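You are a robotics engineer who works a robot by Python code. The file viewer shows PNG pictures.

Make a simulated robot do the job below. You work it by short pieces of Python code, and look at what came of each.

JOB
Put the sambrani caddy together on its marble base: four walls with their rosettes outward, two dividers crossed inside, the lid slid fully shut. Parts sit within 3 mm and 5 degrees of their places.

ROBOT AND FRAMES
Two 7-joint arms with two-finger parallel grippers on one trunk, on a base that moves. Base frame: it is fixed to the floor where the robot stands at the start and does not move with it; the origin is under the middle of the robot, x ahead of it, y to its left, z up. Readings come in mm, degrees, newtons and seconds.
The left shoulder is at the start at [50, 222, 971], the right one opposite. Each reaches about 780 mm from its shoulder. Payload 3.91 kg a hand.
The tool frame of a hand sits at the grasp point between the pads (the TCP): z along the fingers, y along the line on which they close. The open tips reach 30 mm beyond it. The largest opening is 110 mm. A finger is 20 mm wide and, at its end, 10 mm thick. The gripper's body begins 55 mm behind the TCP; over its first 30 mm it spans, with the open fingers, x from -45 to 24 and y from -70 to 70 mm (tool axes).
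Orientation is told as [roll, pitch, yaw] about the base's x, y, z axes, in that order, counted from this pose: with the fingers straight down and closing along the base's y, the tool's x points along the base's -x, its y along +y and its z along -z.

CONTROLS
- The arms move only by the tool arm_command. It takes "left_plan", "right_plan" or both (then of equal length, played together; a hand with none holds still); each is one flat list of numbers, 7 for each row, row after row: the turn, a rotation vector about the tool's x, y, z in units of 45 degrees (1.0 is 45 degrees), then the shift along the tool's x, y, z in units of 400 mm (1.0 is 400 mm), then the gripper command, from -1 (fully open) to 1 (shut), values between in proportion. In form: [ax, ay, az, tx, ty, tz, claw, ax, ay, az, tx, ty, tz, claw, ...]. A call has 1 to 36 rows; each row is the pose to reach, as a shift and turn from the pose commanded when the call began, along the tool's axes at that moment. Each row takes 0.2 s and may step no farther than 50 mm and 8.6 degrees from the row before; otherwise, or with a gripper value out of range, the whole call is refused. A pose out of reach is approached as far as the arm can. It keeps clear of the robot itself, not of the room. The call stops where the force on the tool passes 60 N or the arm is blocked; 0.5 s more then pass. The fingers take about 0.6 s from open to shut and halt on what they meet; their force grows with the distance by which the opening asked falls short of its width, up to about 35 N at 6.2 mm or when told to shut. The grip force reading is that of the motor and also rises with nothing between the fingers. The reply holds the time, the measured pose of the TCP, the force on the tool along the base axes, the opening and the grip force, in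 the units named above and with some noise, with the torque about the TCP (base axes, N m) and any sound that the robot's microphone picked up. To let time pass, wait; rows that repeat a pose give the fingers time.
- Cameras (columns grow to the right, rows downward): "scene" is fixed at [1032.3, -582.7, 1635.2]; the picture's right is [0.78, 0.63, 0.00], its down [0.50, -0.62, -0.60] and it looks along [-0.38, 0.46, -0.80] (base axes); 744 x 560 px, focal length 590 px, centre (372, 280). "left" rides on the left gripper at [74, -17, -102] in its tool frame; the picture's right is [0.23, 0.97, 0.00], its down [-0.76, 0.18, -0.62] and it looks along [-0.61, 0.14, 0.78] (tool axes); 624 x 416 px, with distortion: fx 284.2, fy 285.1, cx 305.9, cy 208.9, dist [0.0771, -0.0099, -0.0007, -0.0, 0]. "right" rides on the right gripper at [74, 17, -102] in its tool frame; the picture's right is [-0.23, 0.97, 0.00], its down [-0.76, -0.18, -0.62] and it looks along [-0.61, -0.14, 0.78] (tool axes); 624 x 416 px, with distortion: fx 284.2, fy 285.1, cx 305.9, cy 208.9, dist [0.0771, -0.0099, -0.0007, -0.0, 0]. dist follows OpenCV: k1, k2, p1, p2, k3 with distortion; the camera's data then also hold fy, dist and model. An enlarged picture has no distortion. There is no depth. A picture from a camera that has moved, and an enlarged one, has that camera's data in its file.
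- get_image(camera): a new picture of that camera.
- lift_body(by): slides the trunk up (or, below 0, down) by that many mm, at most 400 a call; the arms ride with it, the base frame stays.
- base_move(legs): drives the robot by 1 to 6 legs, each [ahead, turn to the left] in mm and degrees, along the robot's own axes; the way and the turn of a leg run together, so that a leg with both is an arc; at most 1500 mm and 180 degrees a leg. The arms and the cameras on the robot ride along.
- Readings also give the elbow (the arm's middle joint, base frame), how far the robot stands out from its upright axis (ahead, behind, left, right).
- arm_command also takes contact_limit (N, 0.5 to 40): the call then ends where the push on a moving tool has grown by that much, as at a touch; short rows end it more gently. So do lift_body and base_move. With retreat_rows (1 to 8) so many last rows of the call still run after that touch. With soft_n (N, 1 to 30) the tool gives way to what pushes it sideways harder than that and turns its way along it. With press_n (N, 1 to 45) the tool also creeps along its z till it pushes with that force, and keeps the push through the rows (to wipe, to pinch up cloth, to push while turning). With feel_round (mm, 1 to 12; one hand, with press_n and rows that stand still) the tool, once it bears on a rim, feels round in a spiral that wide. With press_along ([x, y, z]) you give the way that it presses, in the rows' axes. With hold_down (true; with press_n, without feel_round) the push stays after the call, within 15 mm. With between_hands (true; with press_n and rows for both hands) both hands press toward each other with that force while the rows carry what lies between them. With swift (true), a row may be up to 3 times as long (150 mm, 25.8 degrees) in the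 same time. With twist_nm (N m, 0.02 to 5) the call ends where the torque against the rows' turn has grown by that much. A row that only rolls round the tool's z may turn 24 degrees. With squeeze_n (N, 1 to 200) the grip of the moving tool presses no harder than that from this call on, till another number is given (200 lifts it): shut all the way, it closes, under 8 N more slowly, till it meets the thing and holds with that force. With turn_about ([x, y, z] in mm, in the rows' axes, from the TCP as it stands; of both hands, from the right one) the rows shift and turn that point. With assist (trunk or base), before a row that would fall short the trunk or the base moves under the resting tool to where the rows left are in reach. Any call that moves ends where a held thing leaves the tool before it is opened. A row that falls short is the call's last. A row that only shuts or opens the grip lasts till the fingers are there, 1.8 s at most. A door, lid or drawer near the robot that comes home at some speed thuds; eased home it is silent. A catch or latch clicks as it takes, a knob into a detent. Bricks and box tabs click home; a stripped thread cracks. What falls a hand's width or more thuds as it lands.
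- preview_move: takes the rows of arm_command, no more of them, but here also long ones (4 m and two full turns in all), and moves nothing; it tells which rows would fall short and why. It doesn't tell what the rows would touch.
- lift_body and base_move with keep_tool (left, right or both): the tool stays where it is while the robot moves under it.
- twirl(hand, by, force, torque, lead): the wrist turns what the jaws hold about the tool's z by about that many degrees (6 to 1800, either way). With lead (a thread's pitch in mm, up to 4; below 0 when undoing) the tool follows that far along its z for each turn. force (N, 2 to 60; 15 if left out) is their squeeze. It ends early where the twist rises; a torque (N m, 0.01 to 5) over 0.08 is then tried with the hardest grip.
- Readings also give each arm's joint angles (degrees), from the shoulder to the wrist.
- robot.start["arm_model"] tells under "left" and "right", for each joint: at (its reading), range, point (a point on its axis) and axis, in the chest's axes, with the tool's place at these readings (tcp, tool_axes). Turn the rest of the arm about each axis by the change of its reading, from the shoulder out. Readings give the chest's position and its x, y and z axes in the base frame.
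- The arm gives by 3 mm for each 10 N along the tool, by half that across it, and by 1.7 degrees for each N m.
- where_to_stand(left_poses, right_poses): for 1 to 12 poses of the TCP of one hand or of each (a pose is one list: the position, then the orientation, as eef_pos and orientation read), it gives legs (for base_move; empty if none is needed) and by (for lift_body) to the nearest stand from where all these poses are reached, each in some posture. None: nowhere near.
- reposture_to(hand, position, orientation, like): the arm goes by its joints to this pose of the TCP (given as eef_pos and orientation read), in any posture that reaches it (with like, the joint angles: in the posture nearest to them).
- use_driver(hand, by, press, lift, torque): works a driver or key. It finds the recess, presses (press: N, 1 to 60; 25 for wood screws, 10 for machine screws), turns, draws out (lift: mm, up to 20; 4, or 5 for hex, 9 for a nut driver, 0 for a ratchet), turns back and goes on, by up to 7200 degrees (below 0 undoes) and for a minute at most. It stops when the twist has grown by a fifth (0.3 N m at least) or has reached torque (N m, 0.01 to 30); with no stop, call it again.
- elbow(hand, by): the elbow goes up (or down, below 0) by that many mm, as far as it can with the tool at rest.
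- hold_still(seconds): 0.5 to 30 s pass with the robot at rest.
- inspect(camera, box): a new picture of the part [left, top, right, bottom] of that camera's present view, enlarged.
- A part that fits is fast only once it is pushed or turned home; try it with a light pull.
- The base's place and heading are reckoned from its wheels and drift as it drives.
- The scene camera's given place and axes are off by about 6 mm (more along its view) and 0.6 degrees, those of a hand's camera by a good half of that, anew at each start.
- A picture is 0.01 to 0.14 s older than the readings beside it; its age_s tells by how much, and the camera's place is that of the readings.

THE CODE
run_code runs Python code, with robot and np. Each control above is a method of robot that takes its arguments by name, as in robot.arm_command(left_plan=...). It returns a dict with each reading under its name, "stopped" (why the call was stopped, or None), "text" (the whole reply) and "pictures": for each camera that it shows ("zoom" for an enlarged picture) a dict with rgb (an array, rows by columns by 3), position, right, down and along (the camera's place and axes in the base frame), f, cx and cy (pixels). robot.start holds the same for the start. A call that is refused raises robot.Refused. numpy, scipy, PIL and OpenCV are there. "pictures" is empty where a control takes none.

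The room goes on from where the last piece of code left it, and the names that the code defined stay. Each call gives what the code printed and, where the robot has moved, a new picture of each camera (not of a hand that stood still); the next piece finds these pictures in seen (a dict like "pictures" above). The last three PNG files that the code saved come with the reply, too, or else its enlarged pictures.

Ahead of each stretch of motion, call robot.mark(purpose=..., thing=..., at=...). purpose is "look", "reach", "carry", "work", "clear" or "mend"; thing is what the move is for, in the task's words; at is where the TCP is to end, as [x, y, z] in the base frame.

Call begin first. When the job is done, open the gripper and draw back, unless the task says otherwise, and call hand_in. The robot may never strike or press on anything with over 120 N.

Request:
begin()

```text
The code runs in /workdir/runs/start0.
t: 0.0
left_eef_pos: [375.2, 149.7, 1013.1]
left_orientation: [0.0, 0.1, 0.0]
left_ft_force: [-0.3, 0.2, -0.8]
left_moment: [0.01, -0.01, 0.02]
left_gripper_width: 109.9
left_grip_force: 0.2
left_joint angles: [112.8, 37.5, -73.4, 100.5, -64.4, 115.2, -108.4]
left_elbow: [275.6, 388.2, 1072.4]
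right_eef_pos: [347.6, -203.8, 994.5]
right_orientation: [0.0, 0.0, 0.0]
right_ft_force: [0.4, -0.3, 0.2]
right_moment: [0.01, -0.02, 0.0]
right_gripper_width: 110.2
right_grip_force: 0.0
right_joint angles: [111.9, 49.9, -73.0, 110.5, -62.7, 115.2, -111.0]
right_elbow: [242.9, -440.2, 1054.8]
trunk travel left (down, up): [-213.0, 270.0]
robot x, y, heading: [-2.8, 1.1, 0.0]
stands out: [420.0, 293.0, 456.0, 505.0]
chest position: [-0.6, -0.6, 970.6]
chest axes: [[1.0, 0.0, 0.0], [0.0, 1.0, 0.0], [0.0, 0.0, 1.0]]
at 0 s; pictures: scene, right, left
```

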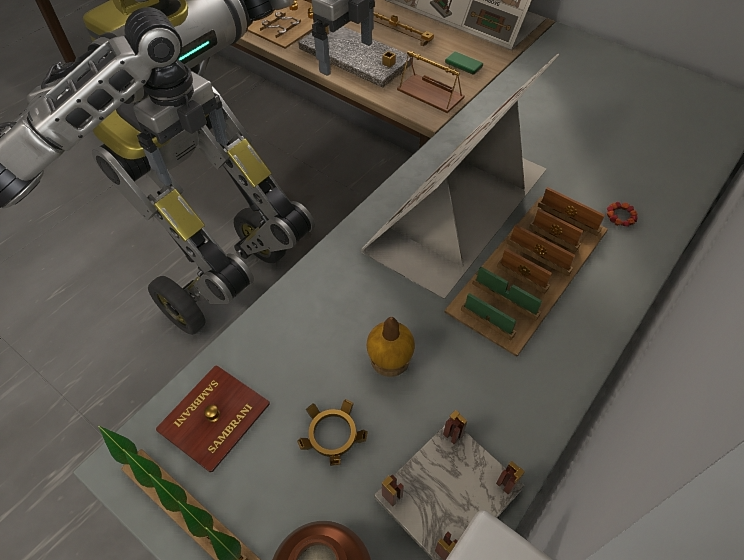

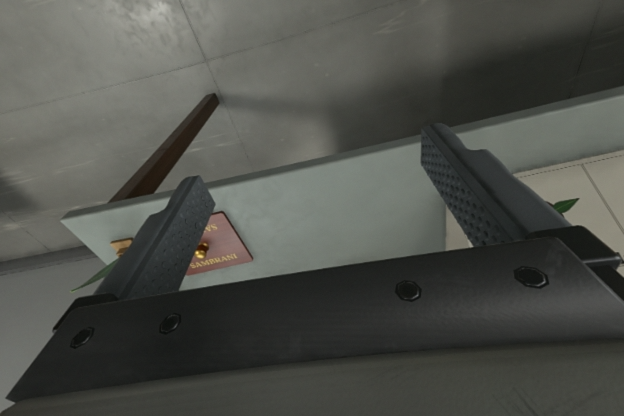

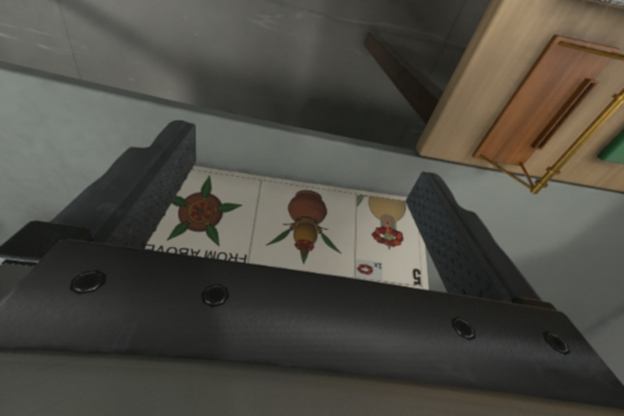

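```python
from PIL import Image
import numpy as np
print(robot.start.keys())
for k,v in robot.start['pictures'].items():
    print(k,{a:(b if a!='rgb' else b.shape) for a,b in v.items()})
print(robot.start['arm_model'])
def Z(cam,box,name):
    r=robot.inspect(camera=cam,box=box)
    p=r['pictures']['zoom']
    Image.fromarray(p['rgb']).save(name+'.png')
    return p
z1=Z('scene',[360,390,560,560],'z1')
z2=Z('scene',[430,170,630,370],'z2')
z3=Z('scene',[140,350,290,490],'z3')
print({a:(b if a!='rgb' else b.shape) for a,b in z1.items()})
```

```text
dict_keys(['stopped', 'text', 't', 'left_eef_pos', 'left_orientation', 'left_ft_force', 'left_moment', 'left_gripper_width', 'left_grip_force', 'left_joint angles', 'left_elbow', 'right_eef_pos', 'right_orientation', 'right_ft_force', 'right_moment', 'right_gripper_width', 'right_grip_force', 'right_joint angles', 'right_elbow', 'trunk travel left (down, up)', 'robot x, y, heading', 'stands out', 'chest position', 'chest axes', 'pictures', 'arm_model'])
scene {'position': array([1032.3, -582.7, 1635.2]), 'right': array([0.777 , 0.6295, 0.    ]), 'down': array([ 0.5044, -0.6226, -0.5983]), 'along': array([-0.3766,  0.4648, -0.8013]), 'f': 589.5, 'cx': 372.0, 'cy': 280.0, 'age_s': 0.105, 'rgb': (560, 744, 3)}
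right {'position': array([ 273.6, -186.4, 1095.7]), 'right': array([2.280e-01, 9.736e-01, 3.000e-04]), 'down': array([ 0.7615, -0.1785,  0.6231]), 'along': array([ 0.6067, -0.1418, -0.7822]), 'f': 284.2, 'cx': 305.9, 'cy': 208.9, 'fy': 285.1, 'dist': array([ 0.0771, -0.0099, -0.0007, -0.    ,  0.    ]), 'model': 'radial', 'age_s': 0.099, 'rgb': (416, 624, 3)}
left {'position': array([ 301.8,  132.7, 1114.5]), 'right': array([-2.292e-01,  9.734e-01,  5.000e-04]), 'down': array([0.7606, 0.1788, 0.6241]), 'along': array([ 0.6074,  0.1434, -0.7813]), 'f': 284.2, 'cx': 305.9, 'cy': 208.9, 'fy': 285.1, 'dist': array([ 0.0771, -0.0099, -0.0007, -0.    ,  0.    ]), 'model': 'radial', 'age_s': 0.1, 'rgb': (416, 624, 3)}
{'left': {'at': [112.81, 37.46, -73.42, 100.45, -64.41, 115.16, -108.41], 'range': [[-66.0, 170.0], [-23.0, 147.0], [-147.0, 147.0], [2.0, 144.0], [-164.0, 164.0], [-115.0, 115.0], [-172.0, 172.0]], 'point': [[50.0, 157.8, 0.0], [50.0, 222.2, 0.0], [115.3, 276.5, 27.5], [276.3, 388.0, 101.4], [318.7, 318.1, 148.4], [374.8, 150.0, 231.6], [374.9, 150.0, 176.6]], 'axis': [[0.0, -1.0, 0.0], [-0.3877, 0.0, 0.9218], [-0.7317, -0.6082, -0.3078], [0.5316, -0.2265, -0.8162], [-0.2869, 0.8585, -0.4251], [0.9484, 0.3171, 0.0005], [-0.0005, -0.0003, 1.0]], 'slides': [False, False, False, False, False, False, False], 'tcp': [374.9, 150.0, 41.6], 'tool_axes': [[-1.0, -0.0014, -0.0005], [-0.0014, 1.0, 0.0003], [0.0005, 0.0003, -1.0]]}, 'right': {'at': [111.85, 49.9, -72.99, 110.53, -62.69, 115.16, -110.98], 'range': [[-66.0, 170.0], [-23.0, 147.0], [-147.0, 147.0], [2.0, 144.0], [-164.0, 164.0], [-115.0, 115.0], [-172.0, 172.0]], 'point': [[50.0, -157.8, 0.0], [50.0, -222.2, 0.0], [103.4, -290.5, 21.4], [239.3, -437.6, 82.2], [284.4, -369.7, 129.7], [347.9, -204.2, 213.0], [347.9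, -204.2, 158.0]], 'axis': [[0.0, -1.0, 0.0], [0.3722, 0.0, -0.9281], [0.5978, -0.7649, 0.2398], [-0.5636, -0.1884, 0.8043], [0.3242, 0.8451, 0.4251], [-0.9337, 0.3581, 0.0001], [-0.0001, 0.0, -1.0]], 'slides': [False, False, False, False, False, False, False], 'tcp': [347.9, -204.2, 23.0], 'tool_axes': [[-1.0, 0.0001, 0.0001], [0.0001, 1.0, 0.0], [-0.0001, 0.0, -1.0]]}}
{'position': array([1032.3, -582.7, 1635.2]), 'right': array([0.777 , 0.6295, 0.    ]), 'down': array([ 0.5044, -0.6226, -0.5983]), 'along': array([-0.3766,  0.4648, -0.8013]), 'f': 1942.0, 'cx': 82.1, 'cy': -362.4, 'age_s': 0.105, 'rgb': (560, 744, 3)}
at 0 s; pictures: z1.png, z2.png, z3.png
```

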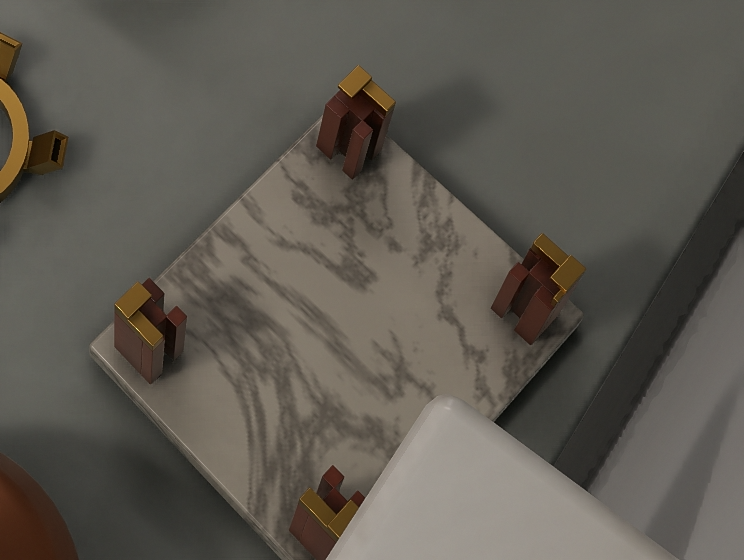

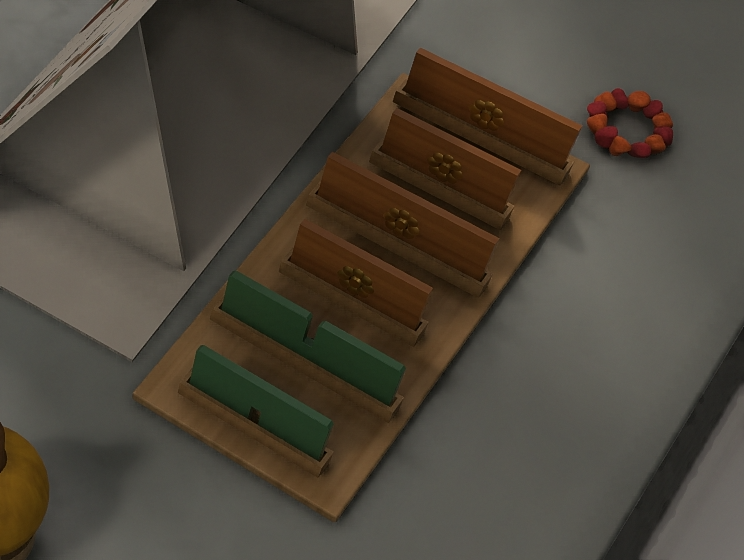

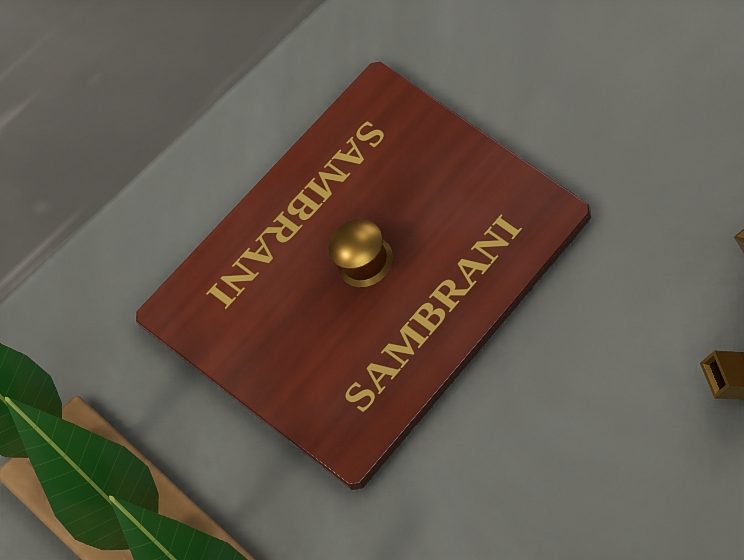

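```python
pA=Z('scene',[425,400,485,450],'z1')
pB=Z('scene',[480,450,540,500],'z2')
pC=Z('scene',[365,465,425,515],'z3')
```

```text
at 0 s; pictures: z1.png, z2.png, z3.png
```

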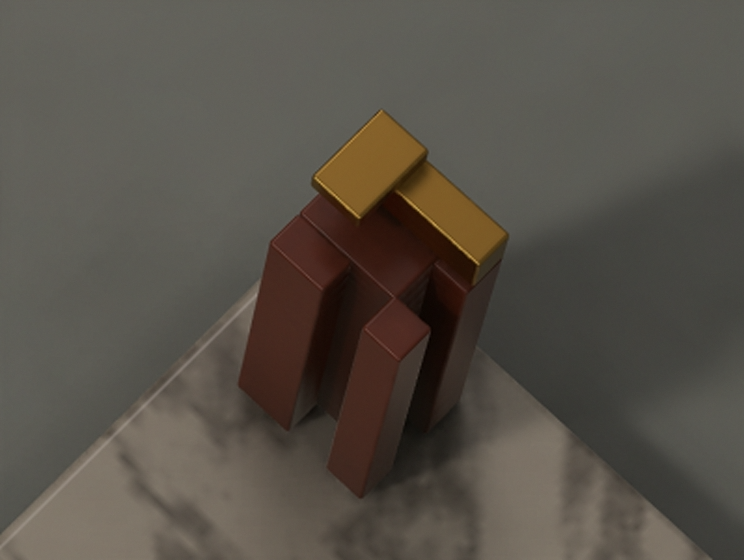

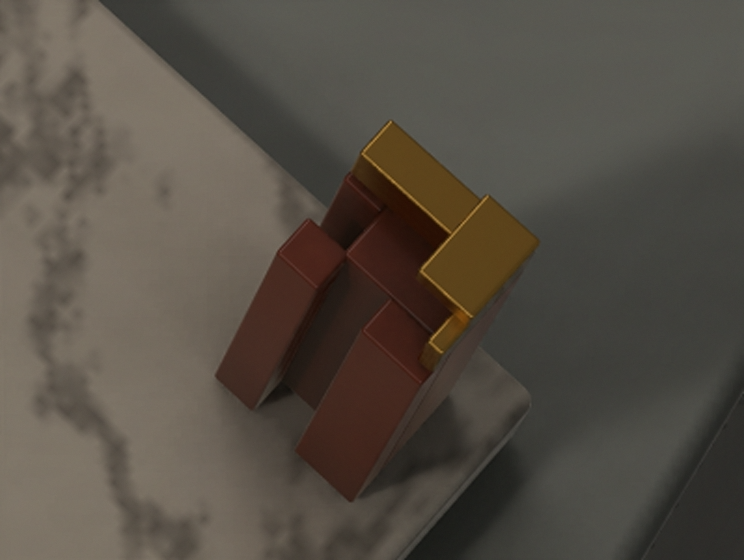

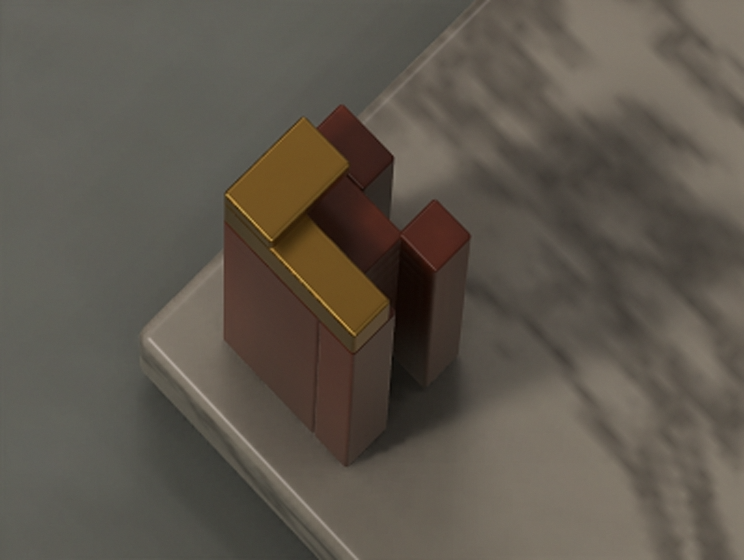

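```python
pD=Z('scene',[415,510,480,560],'z1')
pE=Z('scene',[450,255,550,345],'z2')
pF=Z('scene',[495,180,615,300],'z3')
```

```text
at 0 s; pictures: z1.png, z2.png, z3.png
```

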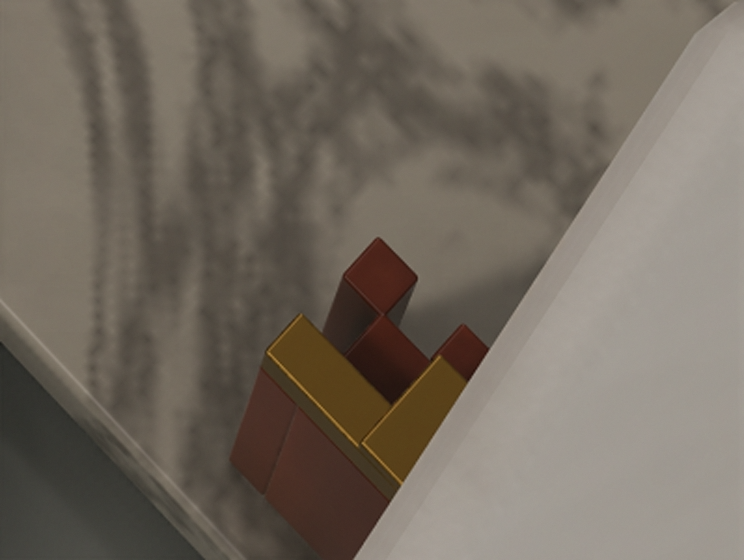

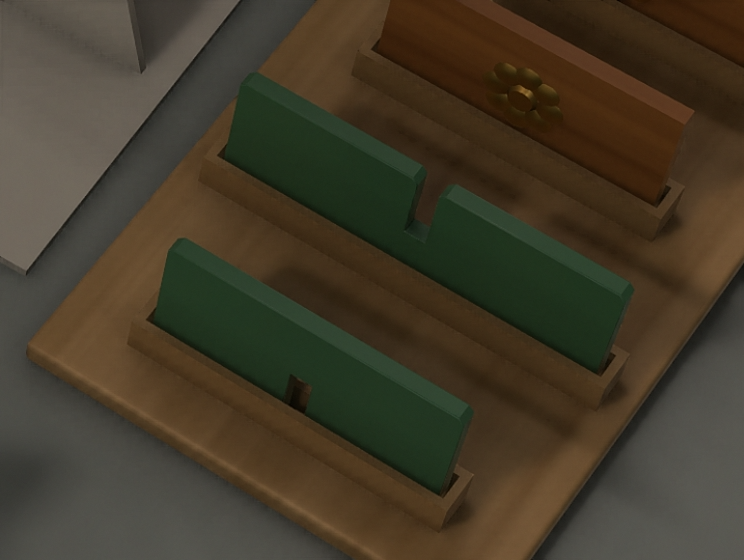

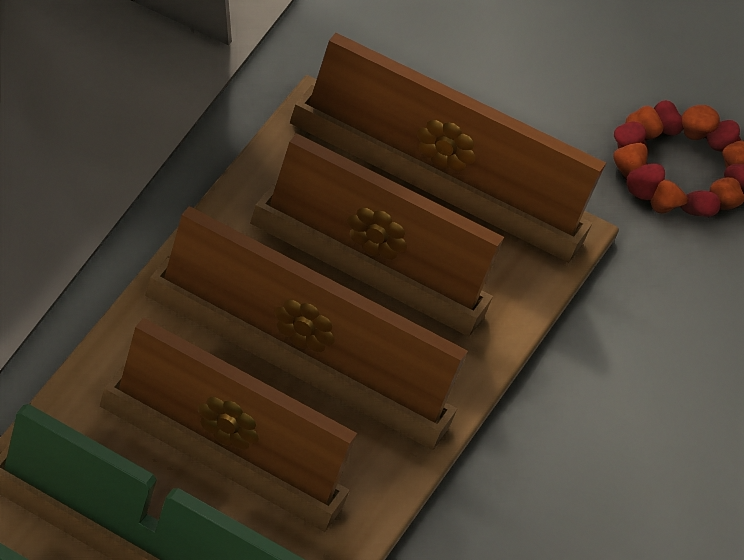

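```python
rA=Z('right',[170,195,270,285],'z1')
rB=Z('right',[40,180,160,280],'z2')
sB=Z('scene',[372,280,744,560],'z3')
print({a:(b if a!='rgb' else b.shape) for a,b in rA.items()})
print({a:(b if a!='rgb' else b.shape) for a,b in rB.items()})
```

```text
{'position': array([ 273.6, -186.4, 1095.7]), 'right': array([2.280e-01, 9.736e-01, 3.000e-04]), 'down': array([ 0.7615, -0.1785,  0.6231]), 'along': array([ 0.6067, -0.1418, -0.7822]), 'f': 1317.2, 'cx': 704.3, 'cy': 64.1, 'age_s': 0.099, 'rgb': (414, 624, 3)}
{'position': array([ 273.6, -186.4, 1095.7]), 'right': array([2.280e-01, 9.736e-01, 3.000e-04]), 'down': array([ 0.7615, -0.1785,  0.6231]), 'along': array([ 0.6067, -0.1418, -0.7822]), 'f': 1206.4, 'cx': 1149.8, 'cy': 119.4, 'age_s': 0.099, 'rgb': (414, 624, 3)}
at 0 s; pictures: z1.png, z2.png, z3.png
```

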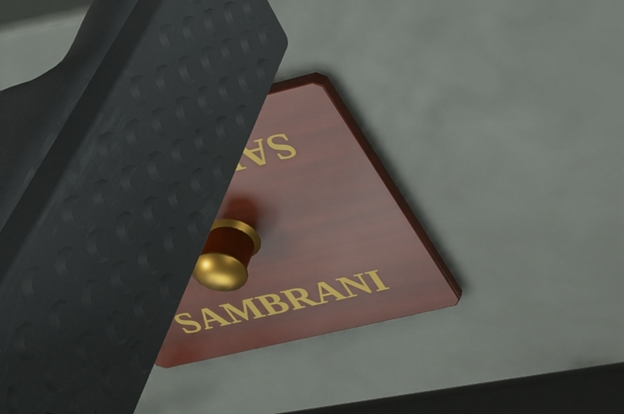

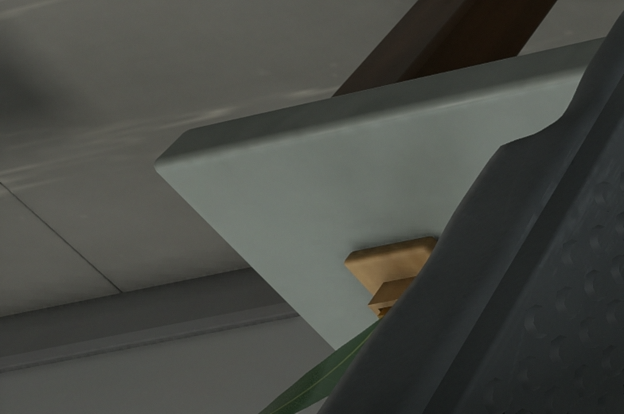

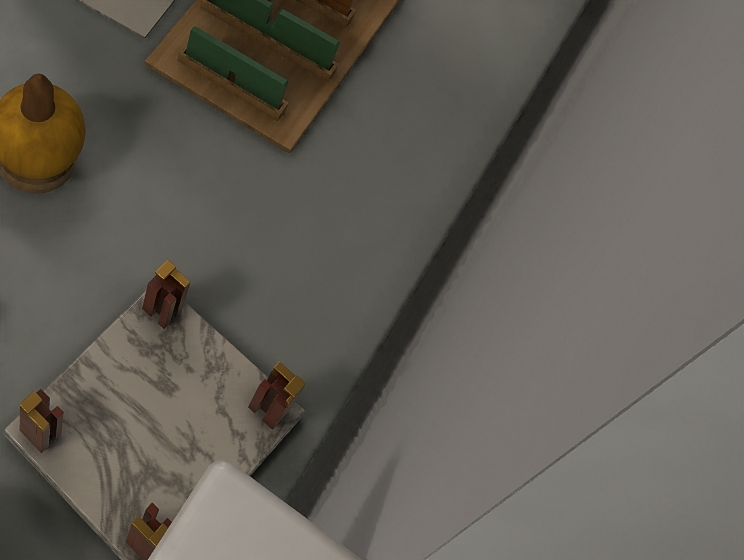

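```python
import cv2
np.set_printoptions(precision=1,suppress=True)
def ray(p,u,v):
    if 'dist' in p and p['dist'] is not None:
        K=np.array([[p['f'],0,p['cx']],[0,p['fy'],p['cy']],[0,0,1]])
        x,y=cv2.undistortPoints(np.array([[[u,v]]],float),K,np.array(p['dist']))[0,0]
    else:
        x=(u-p['cx'])/p['f'];y=(v-p['cy'])/p.get('fy',p['f'])
    d=np.array(p['along'])+x*np.array(p['right'])+y*np.array(p['down'])
    return np.array(p['position'],float),d/np.linalg.norm(d)
def atz(p,u,v,z):
    o,d=ray(p,u,v);return o+d*(z-o[2])/d[2]
def tri(*obs):
    A=np.zeros((3,3));b=np.zeros(3);R=[]
    for p,u,v in obs:
        o,d=ray(p,u,v);M=np.eye(3)-np.outer(d,d);A+=M;b+=M@o;R.append((o,M))
    X=np.linalg.solve(A,b)
    return X,[round(float(np.linalg.norm(M@(X-o))),1) for o,M in R]
def proj(p,X):
    X=np.atleast_2d(X)-p['position']
    c=np.stack([X@p['right'],X@p['down'],X@p['along']],1)
    if 'dist' in p:
        K=np.array([[p['f'],0,p['cx']],[0,p['fy'],p['cy']],[0,0,1]])
        return cv2.projectPoints(c,np.zeros(3),np.zeros(3),K,np.array(p['dist']))[0][:,0]
    return np.stack([p['cx']+p['f']*c[:,0]/c[:,2],p['cy']+p['f']*c[:,1]/c[:,2]],1)
S=robot.start['pictures']['scene']
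print(tri((z3,376,62),(rA,316,84)))
print(tri((z3,589,207),(rA,457,302)))
print(tri((z3,355,485),(rA,160,365)))
print(tri((z3,355,243),(rA,220,272)))
print(tri((z3,521,229),(rA,388,288)))
print('table corner',tri((S,75,472),(rB,156,165)))
```

```text
(array([ 522.4, -377.5,  748.6]), [2.9, 2.9])
(array([ 639.4, -368.6,  748. ]), [3.5, 3.5])
(array([ 650.3, -503.9,  745.5]), [2.7, 2.7])
(array([ 586. , -440.3,  764.3]), [2.1, 2.1])
(array([ 625.1, -392.2,  748.2]), [3.1, 3.1])
table corner (array([ 486.1, -633.7,  736.8]), [1.9, 1.9])
at 0 s; pictures: none, as the robot has not moved
```

```python
T=740
print('lid',[atz(z3,*q,T+7) for q in [(376,60),(591,206),(355,487),(134,318)]])
print('rack',[atz(z2,*q,T+8) for q in [(133,394),(336,514),(590,164),(404,75)]])
for zz in (752,756,760):
  print('marble',[atz(z1,*q,zz) for q in [(89,348),(583,314)]])
# vertical edge heights
def height(p,bot,top,zb):
    B=atz(p,*bot,zb);o,d=ray(p,*top)
    t=((B-o)[:2]@d[:2])/(d[:2]@d[:2]);return B,o+t*d
print(height(pA,(362,497),(400,361),755))
print(height(pA,(290,430),(323,290),755))
print(height(pB,(352,501),(421,383),755))
print(height(pB,(254,409),(316,286),755))
print(height(pC,(346,465),(355,351),755),height(pC,(346,465),(355,335),755))
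print(height(pC,(426,387),(436,271),755))
print(height(pC,(224,343),(225,195),755))
print('table',[atz(S,*q,T) for q in [(75,472),(432,140),(555,22),(744,160),(520,530)]])
print('coconut',atz(S,390,362,T),height(S,(390,362),(391,320),T))
print('ring',atz(S,332,432,T+10))
print('card',[atz(S,*q,T) for q in [(362,250),(446,297),(546,168)]], height(S,(461,265),(447,178),T),height(S,(524,195),(517,100),T))
print('pot',atz(S,322,560,T+110))
```

```text
lid [array([ 522.5, -374.1,  747. ]), array([ 640.9, -364.3,  747. ]), array([ 653.2, -502.3,  747. ]), array([ 534.6, -512.1,  747. ])]
rack [array([761. , -39.2, 748. ]), array([908.4, -33.7, 748. ]), array([902.3, 330.4, 748. ]), array([754.5, 325.2, 748. ])]
marble [array([ 868.4, -375.5,  752. ]), array([1031.9, -223.8,  752. ])]
marble [array([ 869.1, -376.5,  756. ]), array([1031.9, -225.4,  756. ])]
marble [array([ 869.9, -377.4,  760. ]), array([1031.9, -227. ,  760. ])]
(array([ 916.2, -238.2,  755. ]), array([ 915.9, -238.3,  802.6]))
(array([ 903. , -236.6,  755. ]), array([ 902.4, -236.8,  803.1]))
(array([1020.8, -251.5,  755. ]), array([1020.5, -251.5,  802.7]))
(array([1004.5, -249.4,  755. ]), array([1004. , -249.4,  802.9]))
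(array([ 899.5, -371.3,  755. ]), array([ 899.3, -371.4,  803.3])) (array([ 899.5, -371.3,  755. ]), array([ 899.2, -371.5,  809.7]))
(array([ 901.6, -357. ,  755. ]), array([ 901.1, -357.3,  802.8]))
(array([ 877.7, -369.1,  755. ]), array([ 877.1, -369.5,  814.7]))
table [array([ 489.7, -632.2,  740. ]), array([465.6, 336.3, 740. ]), array([441.3, 965.1, 740. ]), array([1046.8,  719.9,  740. ]), array([1059.8, -278.3,  740. ])]
coconut [ 746.2 -180.5  740. ] (array([ 746.2, -180.5,  740. ]), array([ 744.8, -181.5,  872.4]))
ring [ 755.1 -340.4  750. ]
card [array([549.8, -18.5, 740. ]), array([743. ,  -7.6, 740. ]), array([715.8, 418.3, 740. ])] (array([722.4,  72.9, 740. ]), array([679.1,  48.7, 960.1])) (array([720.6, 314.8, 740. ]), array([665.7, 291.8, 967.1]))
pot [ 885.5 -499.   850. ]
at 0 s; pictures: none, as the robot has not moved
```

```python
sC=Z('scene',[340,40,620,310],'z1')
sD=Z('scene',[220,0,570,160],'z2')
sE=Z('scene',[0,0,400,350],'z3')
```

```text
at 0 s; pictures: z1.png, z2.png, z3.png
```

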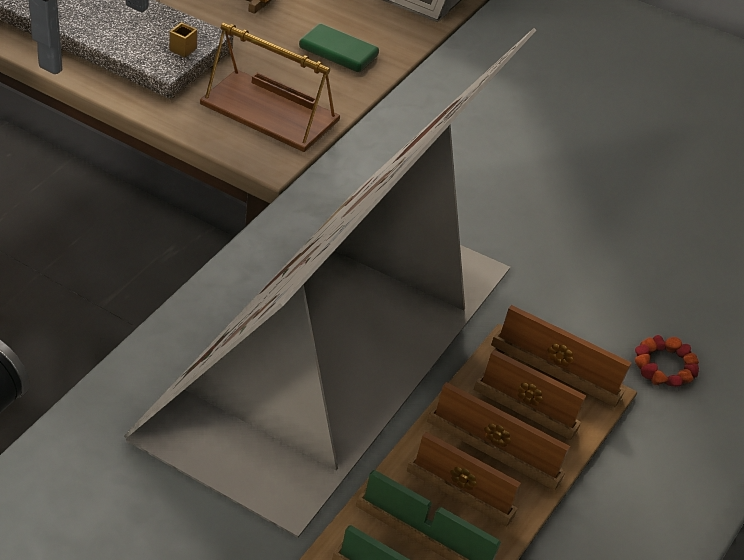

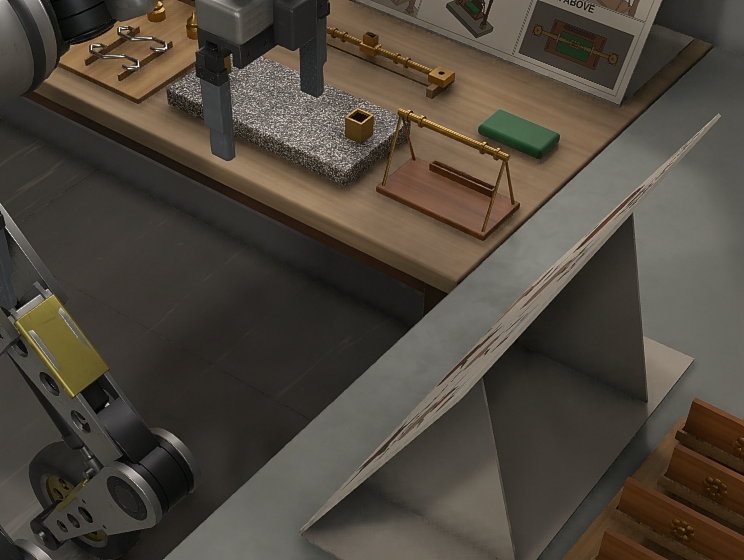

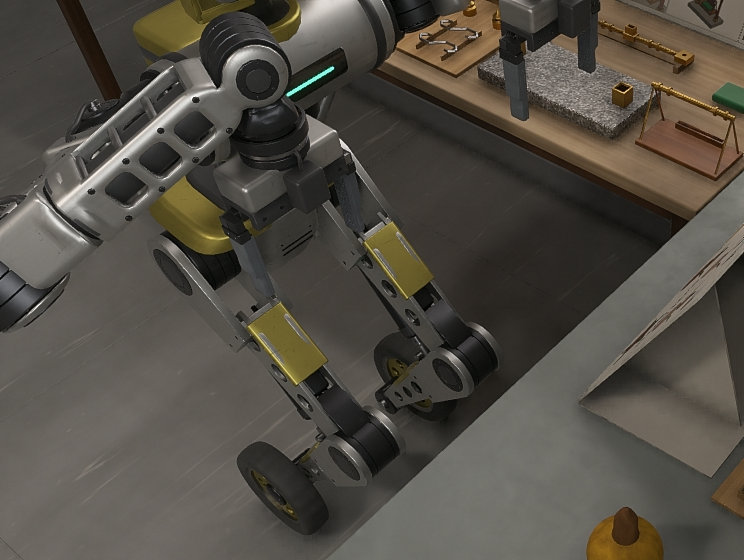

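```python
def aty(p,u,v,y):
    o,d=ray(p,u,v);return o+d*(y-o[1])/d[1]
print('card top far',aty(sC,535,29,416),'strut tops',aty(sC,304,286,70),aty(sC,450,124,312))
print('knee',aty(sE,345,460,-140),aty(sE,405,440,-70),'wheel',aty(sE,280,490,-170),'hip',aty(sE,172,270,-140), 'body front',aty(sE,297,240,0))
# rack parts: top corners (front-left, front-right)
for z in (795,800):
  print(z)
  for n,p,a,b in [('divS',pE,(172,248),(466,421)),('divL',pE,(243,84),(627,300)),('wS1',pF,(137,327),(349,446)),('wL1',pF,(183,217),(461,362)),('wS2',pF,(290,144),(498,249)),('wL2',pF,(331,41),(599,176))]:
    A=atz(p,*a,z);B=atz(p,*b,z);d=B-A
    print(n,A,B,(A+B)/2,np.linalg.norm(d).round(1),np.degrees(np.arctan2(d[1],d[0])).round(1))
print('post tops z=803')
for n,p,pts in [('A',pA,[(397,299),(430,328),(400,361),(364,329),(273,242),(323,290),(350,262),(302,213),(437,262),(470,290)]),
 ('B',pB,[(308,219),(346,252),(316,286),(279,252),(363,331),(421,383),(390,301),(383,210),(351,174)]),
 ('C',pC,[(437,200),(470,236),(436,271),(401,236),(342,104),(394,157),(363,191),(366,273)]),
 ('D',pD,[(379,237),(417,277),(382,315),(343,276),(464,324),(432,360),(346,356)])]:
    print(n,[atz(p,*q,803)[:2] for q in pts])
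print('brass tops z=815',[atz(pA,*q,815)[:2] for q in [(381,110),(428,152),(359,219),(312,180)]],[atz(pB,*q,815)[:2] for q in [(488,196),(539,241),(471,316),(420,270)]],[atz(pC,*q,815)[:2] for q in [(304,117),(349,163),(271,240),(225,195)]])
print('brass rails z=810',[atz(pA,*q,810)[:2] for q in [(509,233),(476,267),(428,162),(396,192)]],[atz(pB,*q,810)[:2] for q in [(391,121),(361,153),(429,342),(441,354)]],[atz(pC,*q,810)[:2] for q in [(389,301),(355,335)]],[atz(pD,*q,810)[:2] for q in [(301,314),(266,352)]])
```

```text
card top far [ 673.8  416.  1002.5] strut tops [667.6  70.  937.8] [658.2 312.  952.6]
knee [ 152.3 -140.   400. ] [229.2 -70.  445.6] wheel [ -84.9 -170.   128.2] hip [-178.8 -140.   618.9] body front [-28.    0.  667.6]
795
divS [787.8 -15.1 795. ] [881.6 -13.1 795. ] [834.7 -14.1 795. ] 93.8 1.2
divL [771.5  46.7 795. ] [895.8  49.6 795. ] [833.6  48.1 795. ] 124.3 1.3
wS1 [784.5 112.7 795. ] [878.7 112.9 795. ] [831.6 112.8 795. ] 94.2 0.1
wL1 [768.5 174.8 795. ] [892.6 177.3 795. ] [830.5 176.1 795. ] 124.1 1.2
wS2 [782.1 238.4 795. ] [876.6 240.1 795. ] [829.3 239.2 795. ] 94.5 1.0
wL2 [765.5 303.1 795. ] [890.5 302.9 795. ] [828. 303. 795.] 124.9 -0.1
800
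divS [789.3 -18.5 800. ] [882.5 -16.5 800. ] [835.9 -17.5 800. ] 93.2 1.2
divL [773.1  42.9 800. ] [896.6  45.8 800. ] [834.8  44.4 800. ] 123.5 1.3
wS1 [785.9 108.5 800. ] [879.6 108.7 800. ] [832.8 108.6 800. ] 93.6 0.1
wL1 [770.  170.3 800. ] [893.4 172.8 800. ] [831.7 171.6 800. ] 123.4 1.2
wS2 [783.6 233.5 800. ] [877.5 235.2 800. ] [830.5 234.3 800. ] 93.9 1.0
wL2 [767.1 297.8 800. ] [891.3 297.6 800. ] [829.2 297.7 800. ] 124.2 -0.1
post tops z=803
A [array([ 910.8, -231.6]), array([ 916.4, -232.2]), array([ 915.9, -238.5]), array([ 909.7, -237.8]), array([ 893.4, -235.3]), array([ 902.4, -236.7]), array([ 903. , -231.2]), array([ 894.1, -229.5]), array([ 912. , -223.9]), array([ 917.6, -224.4])]
B [array([ 998.7, -242.8]), array([1004.7, -243.4]), array([1004. , -249.5]), array([ 998.1, -248.7]), array([1011.5, -250.6]), array([1020.5, -251.7]), array([1012.2, -245.2]), array([1005.5, -235.8]), array([1000. , -234.4])]
C [array([ 895.9, -350.2]), array([ 901.8, -351.2]), array([ 901.1, -357.3]), array([ 895.1, -356.6]), array([ 879.3, -348.2]), array([ 888.4, -349.4]), array([ 888. , -355.2]), array([ 894.5, -363. ])]
D [array([ 983.9, -361.4]), array([ 990. , -362.3]), array([ 989.2, -368.4]), array([ 983.1, -367.7]), array([ 997.3, -363.1]), array([ 996.6, -368.8]), array([ 988.5, -374.9])]
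brass tops z=815 [array([ 896., -216.]), array([ 904.2, -217. ]), array([ 902.4, -230.6]), array([ 894.5, -230. ])] [array([1015.2, -231. ]), array([1023.1, -231.9]), array([1021.3, -245.4]), array([1013.4, -244.4])] [array([ 878.8, -355.9]), array([ 886.6, -356.8]), array([ 885. , -370.3]), array([ 877.2, -369.6])]
brass rails z=810 [array([ 918.1, -217.6]), array([ 917.4, -224.3]), array([ 904.2, -216. ]), array([ 903.3, -222.2])] [array([1000.6, -228.2]), array([ 999.8, -234.2]), array([1018.8, -249.4]), array([1020.7, -249.8])] [array([ 899.9, -365.7]), array([ 899.2, -371.6])] [array([ 982.1, -376.1]), array([ 981.3, -382.1])]
at 0 s; pictures: none, as the robot has not moved
```

```python
from scipy.spatial.transform import Rotation as Rot
R0=robot.start['pictures']['right'];L0=robot.start['pictures']['left']
print('leg foot R',atz(R0,207,94,0),atz(R0,218,95,0),atz(R0,219,103,0),'L',atz(L0,366,35,0),atz(L0,364,45,0))
print('wall floor',[atz(sB,350,455,z) for z in (0,100)],[atz(sB,610,5,z) for z in (0,100)])
print('right wall floor',atz(rB,0,320,0),atz(rB,240,270,0))
print('light',aty(sE,310,82,0))
print('coconut',[atz(sB,36,132,z) for z in (790,800,810)],[atz(sB,38,80,z) for z in (850,870,890)],atz(sB,38,192,742))
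try:
    r=robot.where_to_stand(left_poses=[[829,300,815,0,0,0],[835,-15,815,0,0,0],[1001,-306,818,0,0,-97],[942,-366,818,0,0,-7]])
    print(r['text'])
    r=robot.where_to_stand(right_poses=[[829,300,815,0,0,0],[835,-15,815,0,0,0],[1001,-306,818,0,0,-97],[942,-366,818,0,0,-7]])
    print(r['text'])
except Exception as e: print(e)
AM=robot.start['arm_model']
def fk(h,q):
    m=AM[h];R=np.eye(3);t=np.zeros(3);P=[];A=[]
    for i in range(7):
        p=np.array(m['point'][i]);a=np.array(m['axis'][i]);a=a/np.linalg.norm(a)
        P.append(R@p+t);A.append(R@a)
        Ri=Rot.from_rotvec(a*np.radians(q[i]-m['at'][i])).as_matrix()
        t=t+R@(p-Ri@p);R=R@Ri
    return R@np.array(m['tcp'])+t,R@np.array(m['tool_axes']).T,np.array(P),np.array(A)
RD=np.diag([-1.,1,-1])
def Ro(o): return Rot.from_euler('xyz',o,degrees=True).as_matrix()@RD
def Rz(a): return Rot.from_euler('z',a,degrees=True).as_matrix()
def ikstep(h,q,p,R,n=30):
    q=np.array(q,float);lo,hi=np.array(AM[h]['range']).T
    for _ in range(n):
        t,Rc,P,A=fk(h,q)
        e=np.r_[(p-t)/300,Rot.from_matrix(R@Rc.T).as_rotvec()]
        if np.linalg.norm(e)<1e-4:break
        J=np.vstack([np.cross(A,t-P).T/300,A.T])
        q=np.clip(q+np.degrees(J.T@np.linalg.solve(J@J.T+1e-4*np.eye(6),e)),lo,hi)
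    return q,np.linalg.norm(e)
def sim(h,stand,way,q=None):
    c=np.array([stand[0],stand[1],stand[3]]);H=Rz(stand[2])
    q=AM[h]['at'] if q is None else q
    t,Rc,_,_=fk(h,q);p0=H@t+c;y0=Rot.from_matrix(H@Rc@RD).as_euler('xyz',degrees=True)[2]
    for p,y in way:
        p=np.array(p,float);em=0
        for s in np.linspace(0,1,20):
            q,e=ikstep(h,q,H.T@(p0+(p-p0)*s-c),H.T@Ro([0,0,y0+(y-y0)*s]));em=max(em,e)
        P=fk(h,q)[2];print(p,y,q,'elbow',H@P[3]+c,'err %.3f'%em);p0,y0=p,y
sim('left',(430,-250,-20,1200),[((831,110,815),1),((942,-366,818),-7),((830,175,815),1),((899,-294,818),-97),((829,238,815),-179),((958,-234,818),-7),((828,300,815),-179),((1001,-306,818),-97),((834,48,815),1),((950,-300,818),-97),((835,-15,815),1),((950,-300,818),-7),((588,-438,785),5),((950,-300,845),-7)])
```

```text
leg foot R [ 517.1 -616.1    0. ] [ 528.7 -578.5    0. ] [ 556.  -587.1    0. ] L [408.3 362.7   0. ] [436.  366.5   0. ]
wall floor [array([1109.4,   69.1,    0. ]), array([1104.7,   29.2,  100. ])] [array([1088.3, 1019.9,    0. ]), array([1084.8,  921.9,  100. ])]
right wall floor [ 1106.4 -1960.8     0. ] [ 1097.5 -1583.3     0. ]
light [120.8   0.  992.5]
coconut [array([ 743.8, -179.4,  790. ]), array([ 747.2, -184.2,  800. ]), array([ 750.6, -188.9,  810. ])] [array([ 736.3, -169.7,  850. ]), array([ 743.9, -180.2,  870. ]), array([ 751.4, -190.7,  890. ])] [ 764.5 -201.4  742. ]
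legs: [[0.0, -14.0], [309.2, 0.0], [0.0, -76.0]]
by: 0.0
legs: [[0.0, -26.6], [335.4, 0.0], [0.0, 116.6]]
by: 0.0
[831. 110. 815.] 1 [  66.9   94.7 -109.3  107.4 -103.    49.3 -141.9] elbow [ 647.6  224.6 1196.2] err 0.000
[ 942. -366.  818.] -7 [  71.8   11.1  -98.    57.9  -99.6   71.  -117.4] elbow [ 829.2 -118.6 1105. ] err 0.000
[830. 175. 815.] 1 [  66.6   98.8 -110.4   98.8  -93.6   46.4 -158.2] elbow [ 628.7  230.2 1204.4] err 0.000
[ 899. -294.  818.] -97 [  86.6   22.4 -123.5   84.4  -89.9   55.1 -172. ] elbow [ 850.   -62.1 1172.6] err 0.385
[829. 238. 815.] -179 [ -66.  -23. -147.    2. -164. -115.  172.] elbow [ 271.8  -90.4 1105.6] err 4.440
[ 958. -234.  818.] -7 [ -66.  -23. -147.    2. -164. -115.  172.] elbow [ 271.8  -90.4 1105.6] err 4.460
[828. 300. 815.] -179 [ -66.  -23. -147.    2. -164. -115.  172.] elbow [ 271.8  -90.4 1105.6] err 4.524
[1001. -306.  818.] -97 [ -66.  -23. -147.    2. -164. -115.  172.] elbow [ 271.8  -90.4 1105.6] err 4.512
[834.  48. 815.] 1 [ -66.  -23. -147.    2. -164. -115.  172.] elbow [ 271.8  -90.4 1105.6] err 4.370
[ 950. -300.  818.] -97 [ -66.  -23. -147.    2. -164. -115.  172.] elbow [ 271.8  -90.4 1105.6] err 4.246
[835. -15. 815.] 1 [ -66.  -23. -147.    2. -164. -115.  172.] elbow [ 271.8  -90.4 1105.6] err 4.246
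[ 950. -300.  818.] -7 [ -66.  -23. -147.    2. -164. -115.  172.] elbow [ 271.8  -90.4 1105.6] err 4.080
[ 588. -438.  785.] 5 [-66.  147.   58.7 144.   66.1 -69.8 165.2] elbow [ 829.8   -1.8 1295.8] err 4.080
[ 950. -300.  845.] -7 [-66.  147.   41.4  83.3 110.8 -45.5  65.2] elbow [ 830.8    1.3 1290.7] err 1.676
at 0 s; pictures: scene
```

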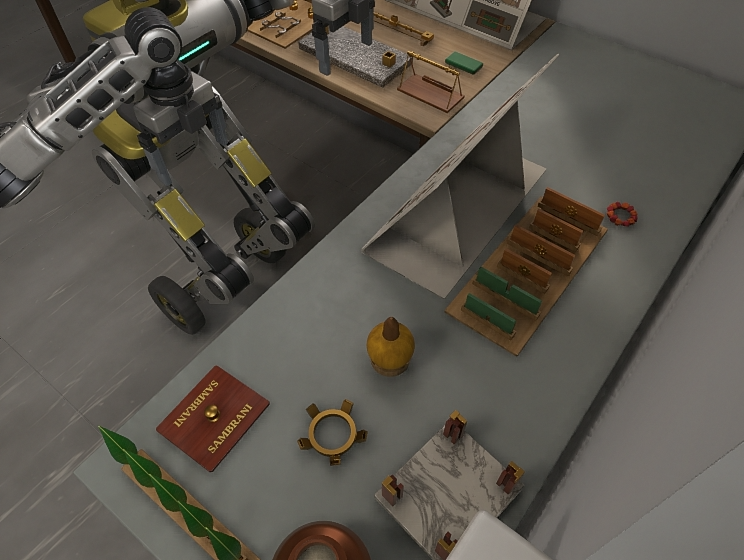

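```python
robot.mark(purpose='reach',thing='first short wall',at=[831,110,820])
r=robot.lift_body(by=220)
print(r['text'])
sE2=Z('scene',[60,0,400,350],'z1')
```

```text
t: 3.4
left_eef_pos: [375.7, 150.3, 1231.5]
left_orientation: [0.0, 0.1, 0.0]
left_ft_force: [0.2, -0.8, 0.3]
left_moment: [0.03, -0.02, 0.0]
left_gripper_width: 109.9
left_grip_force: 0.1
left_joint angles: [112.7, 37.5, -73.4, 100.6, -64.5, 115.0, -108.4]
left_elbow: [273.3, 388.4, 1291.8]
right_eef_pos: [347.5, -205.0, 1213.9]
right_orientation: [0.0, 0.0, 0.0]
right_ft_force: [0.1, -0.1, 0.1]
right_moment: [0.01, 0.01, -0.01]
right_gripper_width: 110.2
right_grip_force: 0.1
right_joint angles: [111.8, 50.0, -73.1, 110.7, -62.7, 115.0, -110.9]
right_elbow: [237.2, -436.2, 1273.2]
trunk travel left (down, up): [-433.0, 50.0]
robot x, y, heading: [-2.8, 1.1, 0.0]
stands out: [420.0, 293.0, 456.0, 505.0]
chest position: [0.0, 0.2, 1191.1]
chest axes: [[1.0, 0.0, -0.0001], [0.0, 1.0, 0.0], [0.0001, 0.0, 1.0]]
at 3 s; pictures: scene, right, left, z1.png
```

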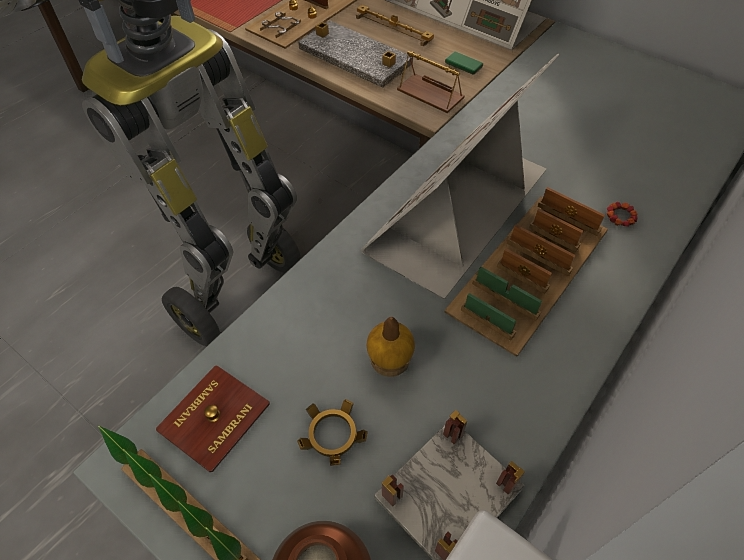

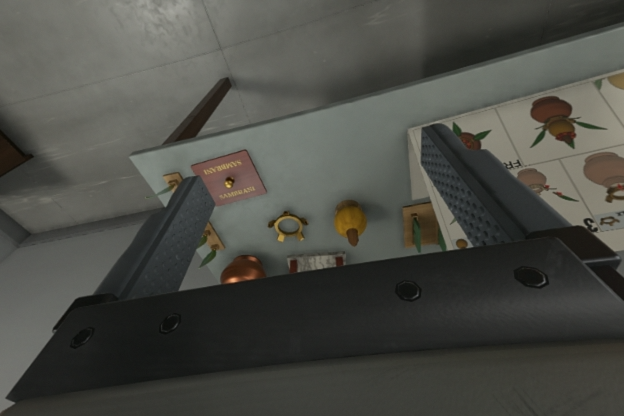

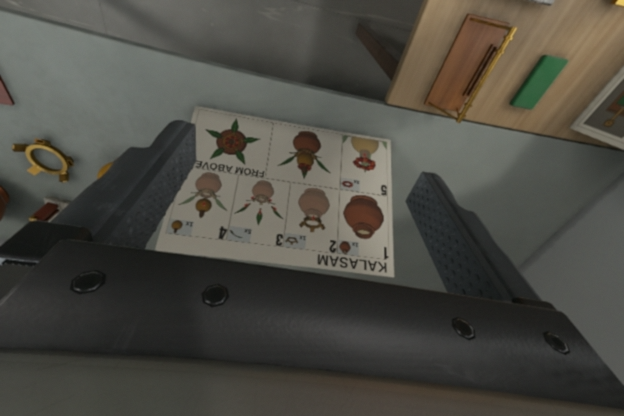

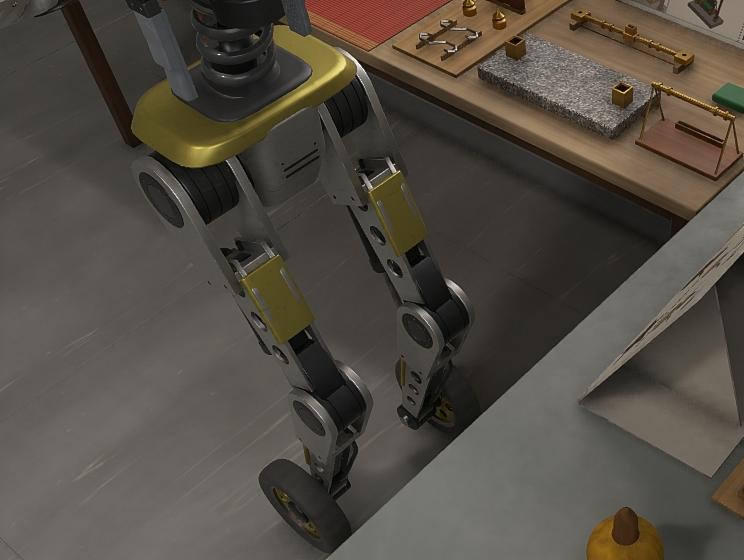

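```python
def mir(p):
    M=np.array([1,-1,1.]);q=dict(p)
    for k in('position','right','down','along'):q[k]=p[k]*M
    return q
m=mir(sE2)
for n,a,b in [('cover top outer',(244,278),(399,172)),('cover top inner',(277,254),(368,195)),('cover bot outer',(283,345),(427,235)),('cover bot inner',(314,319),(401,256)),('knee',(355,410),(458,322)),('plate',(205,166),(355,76)),('thigh top',(236,262),(392,160))]:
    print(n,tri((sE2,*a),(m,*b)))
print(aty(sE2,300,162,0),aty(sE2,295,195,0),aty(sE2,295,112,0))
R1=seen['right'];L1=seen['left']
print('card corners',tri((S,558,55),(L1,395,276)),tri((S,362,250),(L1,196,105)),atz(L1,155,251,1003))
print('table edge',atz(R1,130,156,740),atz(R1,300,110,740),atz(R1,500,62,740),atz(L1,100,42,740),atz(L1,300,84,740))
print('coconut',tri((S,391,346),(R1,351,220)),tri((S,391,320),(R1,353,243)))
print('other furn',atz(R1,32,157,0),atz(R1,0,130,700))
```

```text
cover top outer (array([  65.5, -145.3,  750.8]), [1.1, 1.1])
cover top inner (array([ 60.5, -84.3, 745.9]), [1.1, 1.1])
cover bot outer (array([ 104.2, -146.6,  648. ]), [3.0, 3.0])
cover bot inner (array([105.6, -86.9, 650.4]), [0.2, 0.2])
knee (array([ 184.3, -114.1,  532.1]), [3.0, 3.0])
plate (array([  37.5, -125.2,  906.8]), [0.9, 0.9])
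thigh top (array([  56.7, -142.9,  771. ]), [0.4, 0.4])
[ 46.2   0.  844. ] [  7.    0.  769.7] [ 69.3   0.  930.3]
card corners (array([ 677.9,  392.5, 1006.4]), [7.7, 7.7]) (array([551.4, -30.7, 751. ]), [6.8, 6.8]) [ 702.   -28.9 1003. ]
table edge [ 486.4 -633.6  740. ] [ 468.7 -244.6  740. ] [473.4 120.6 740. ] [ 481.6 -196.4  740. ] [461.5 158.8 740. ]
coconut (array([ 743.2, -179.8,  786.5]), [3.0, 3.0]) (array([ 741.6, -183.5,  866.5]), [4.8, 4.8])
other furn [  670.8 -1660.1     0. ] [ 391.3 -886.9  700. ]
at 3 s; pictures: none, as the robot has not moved
```

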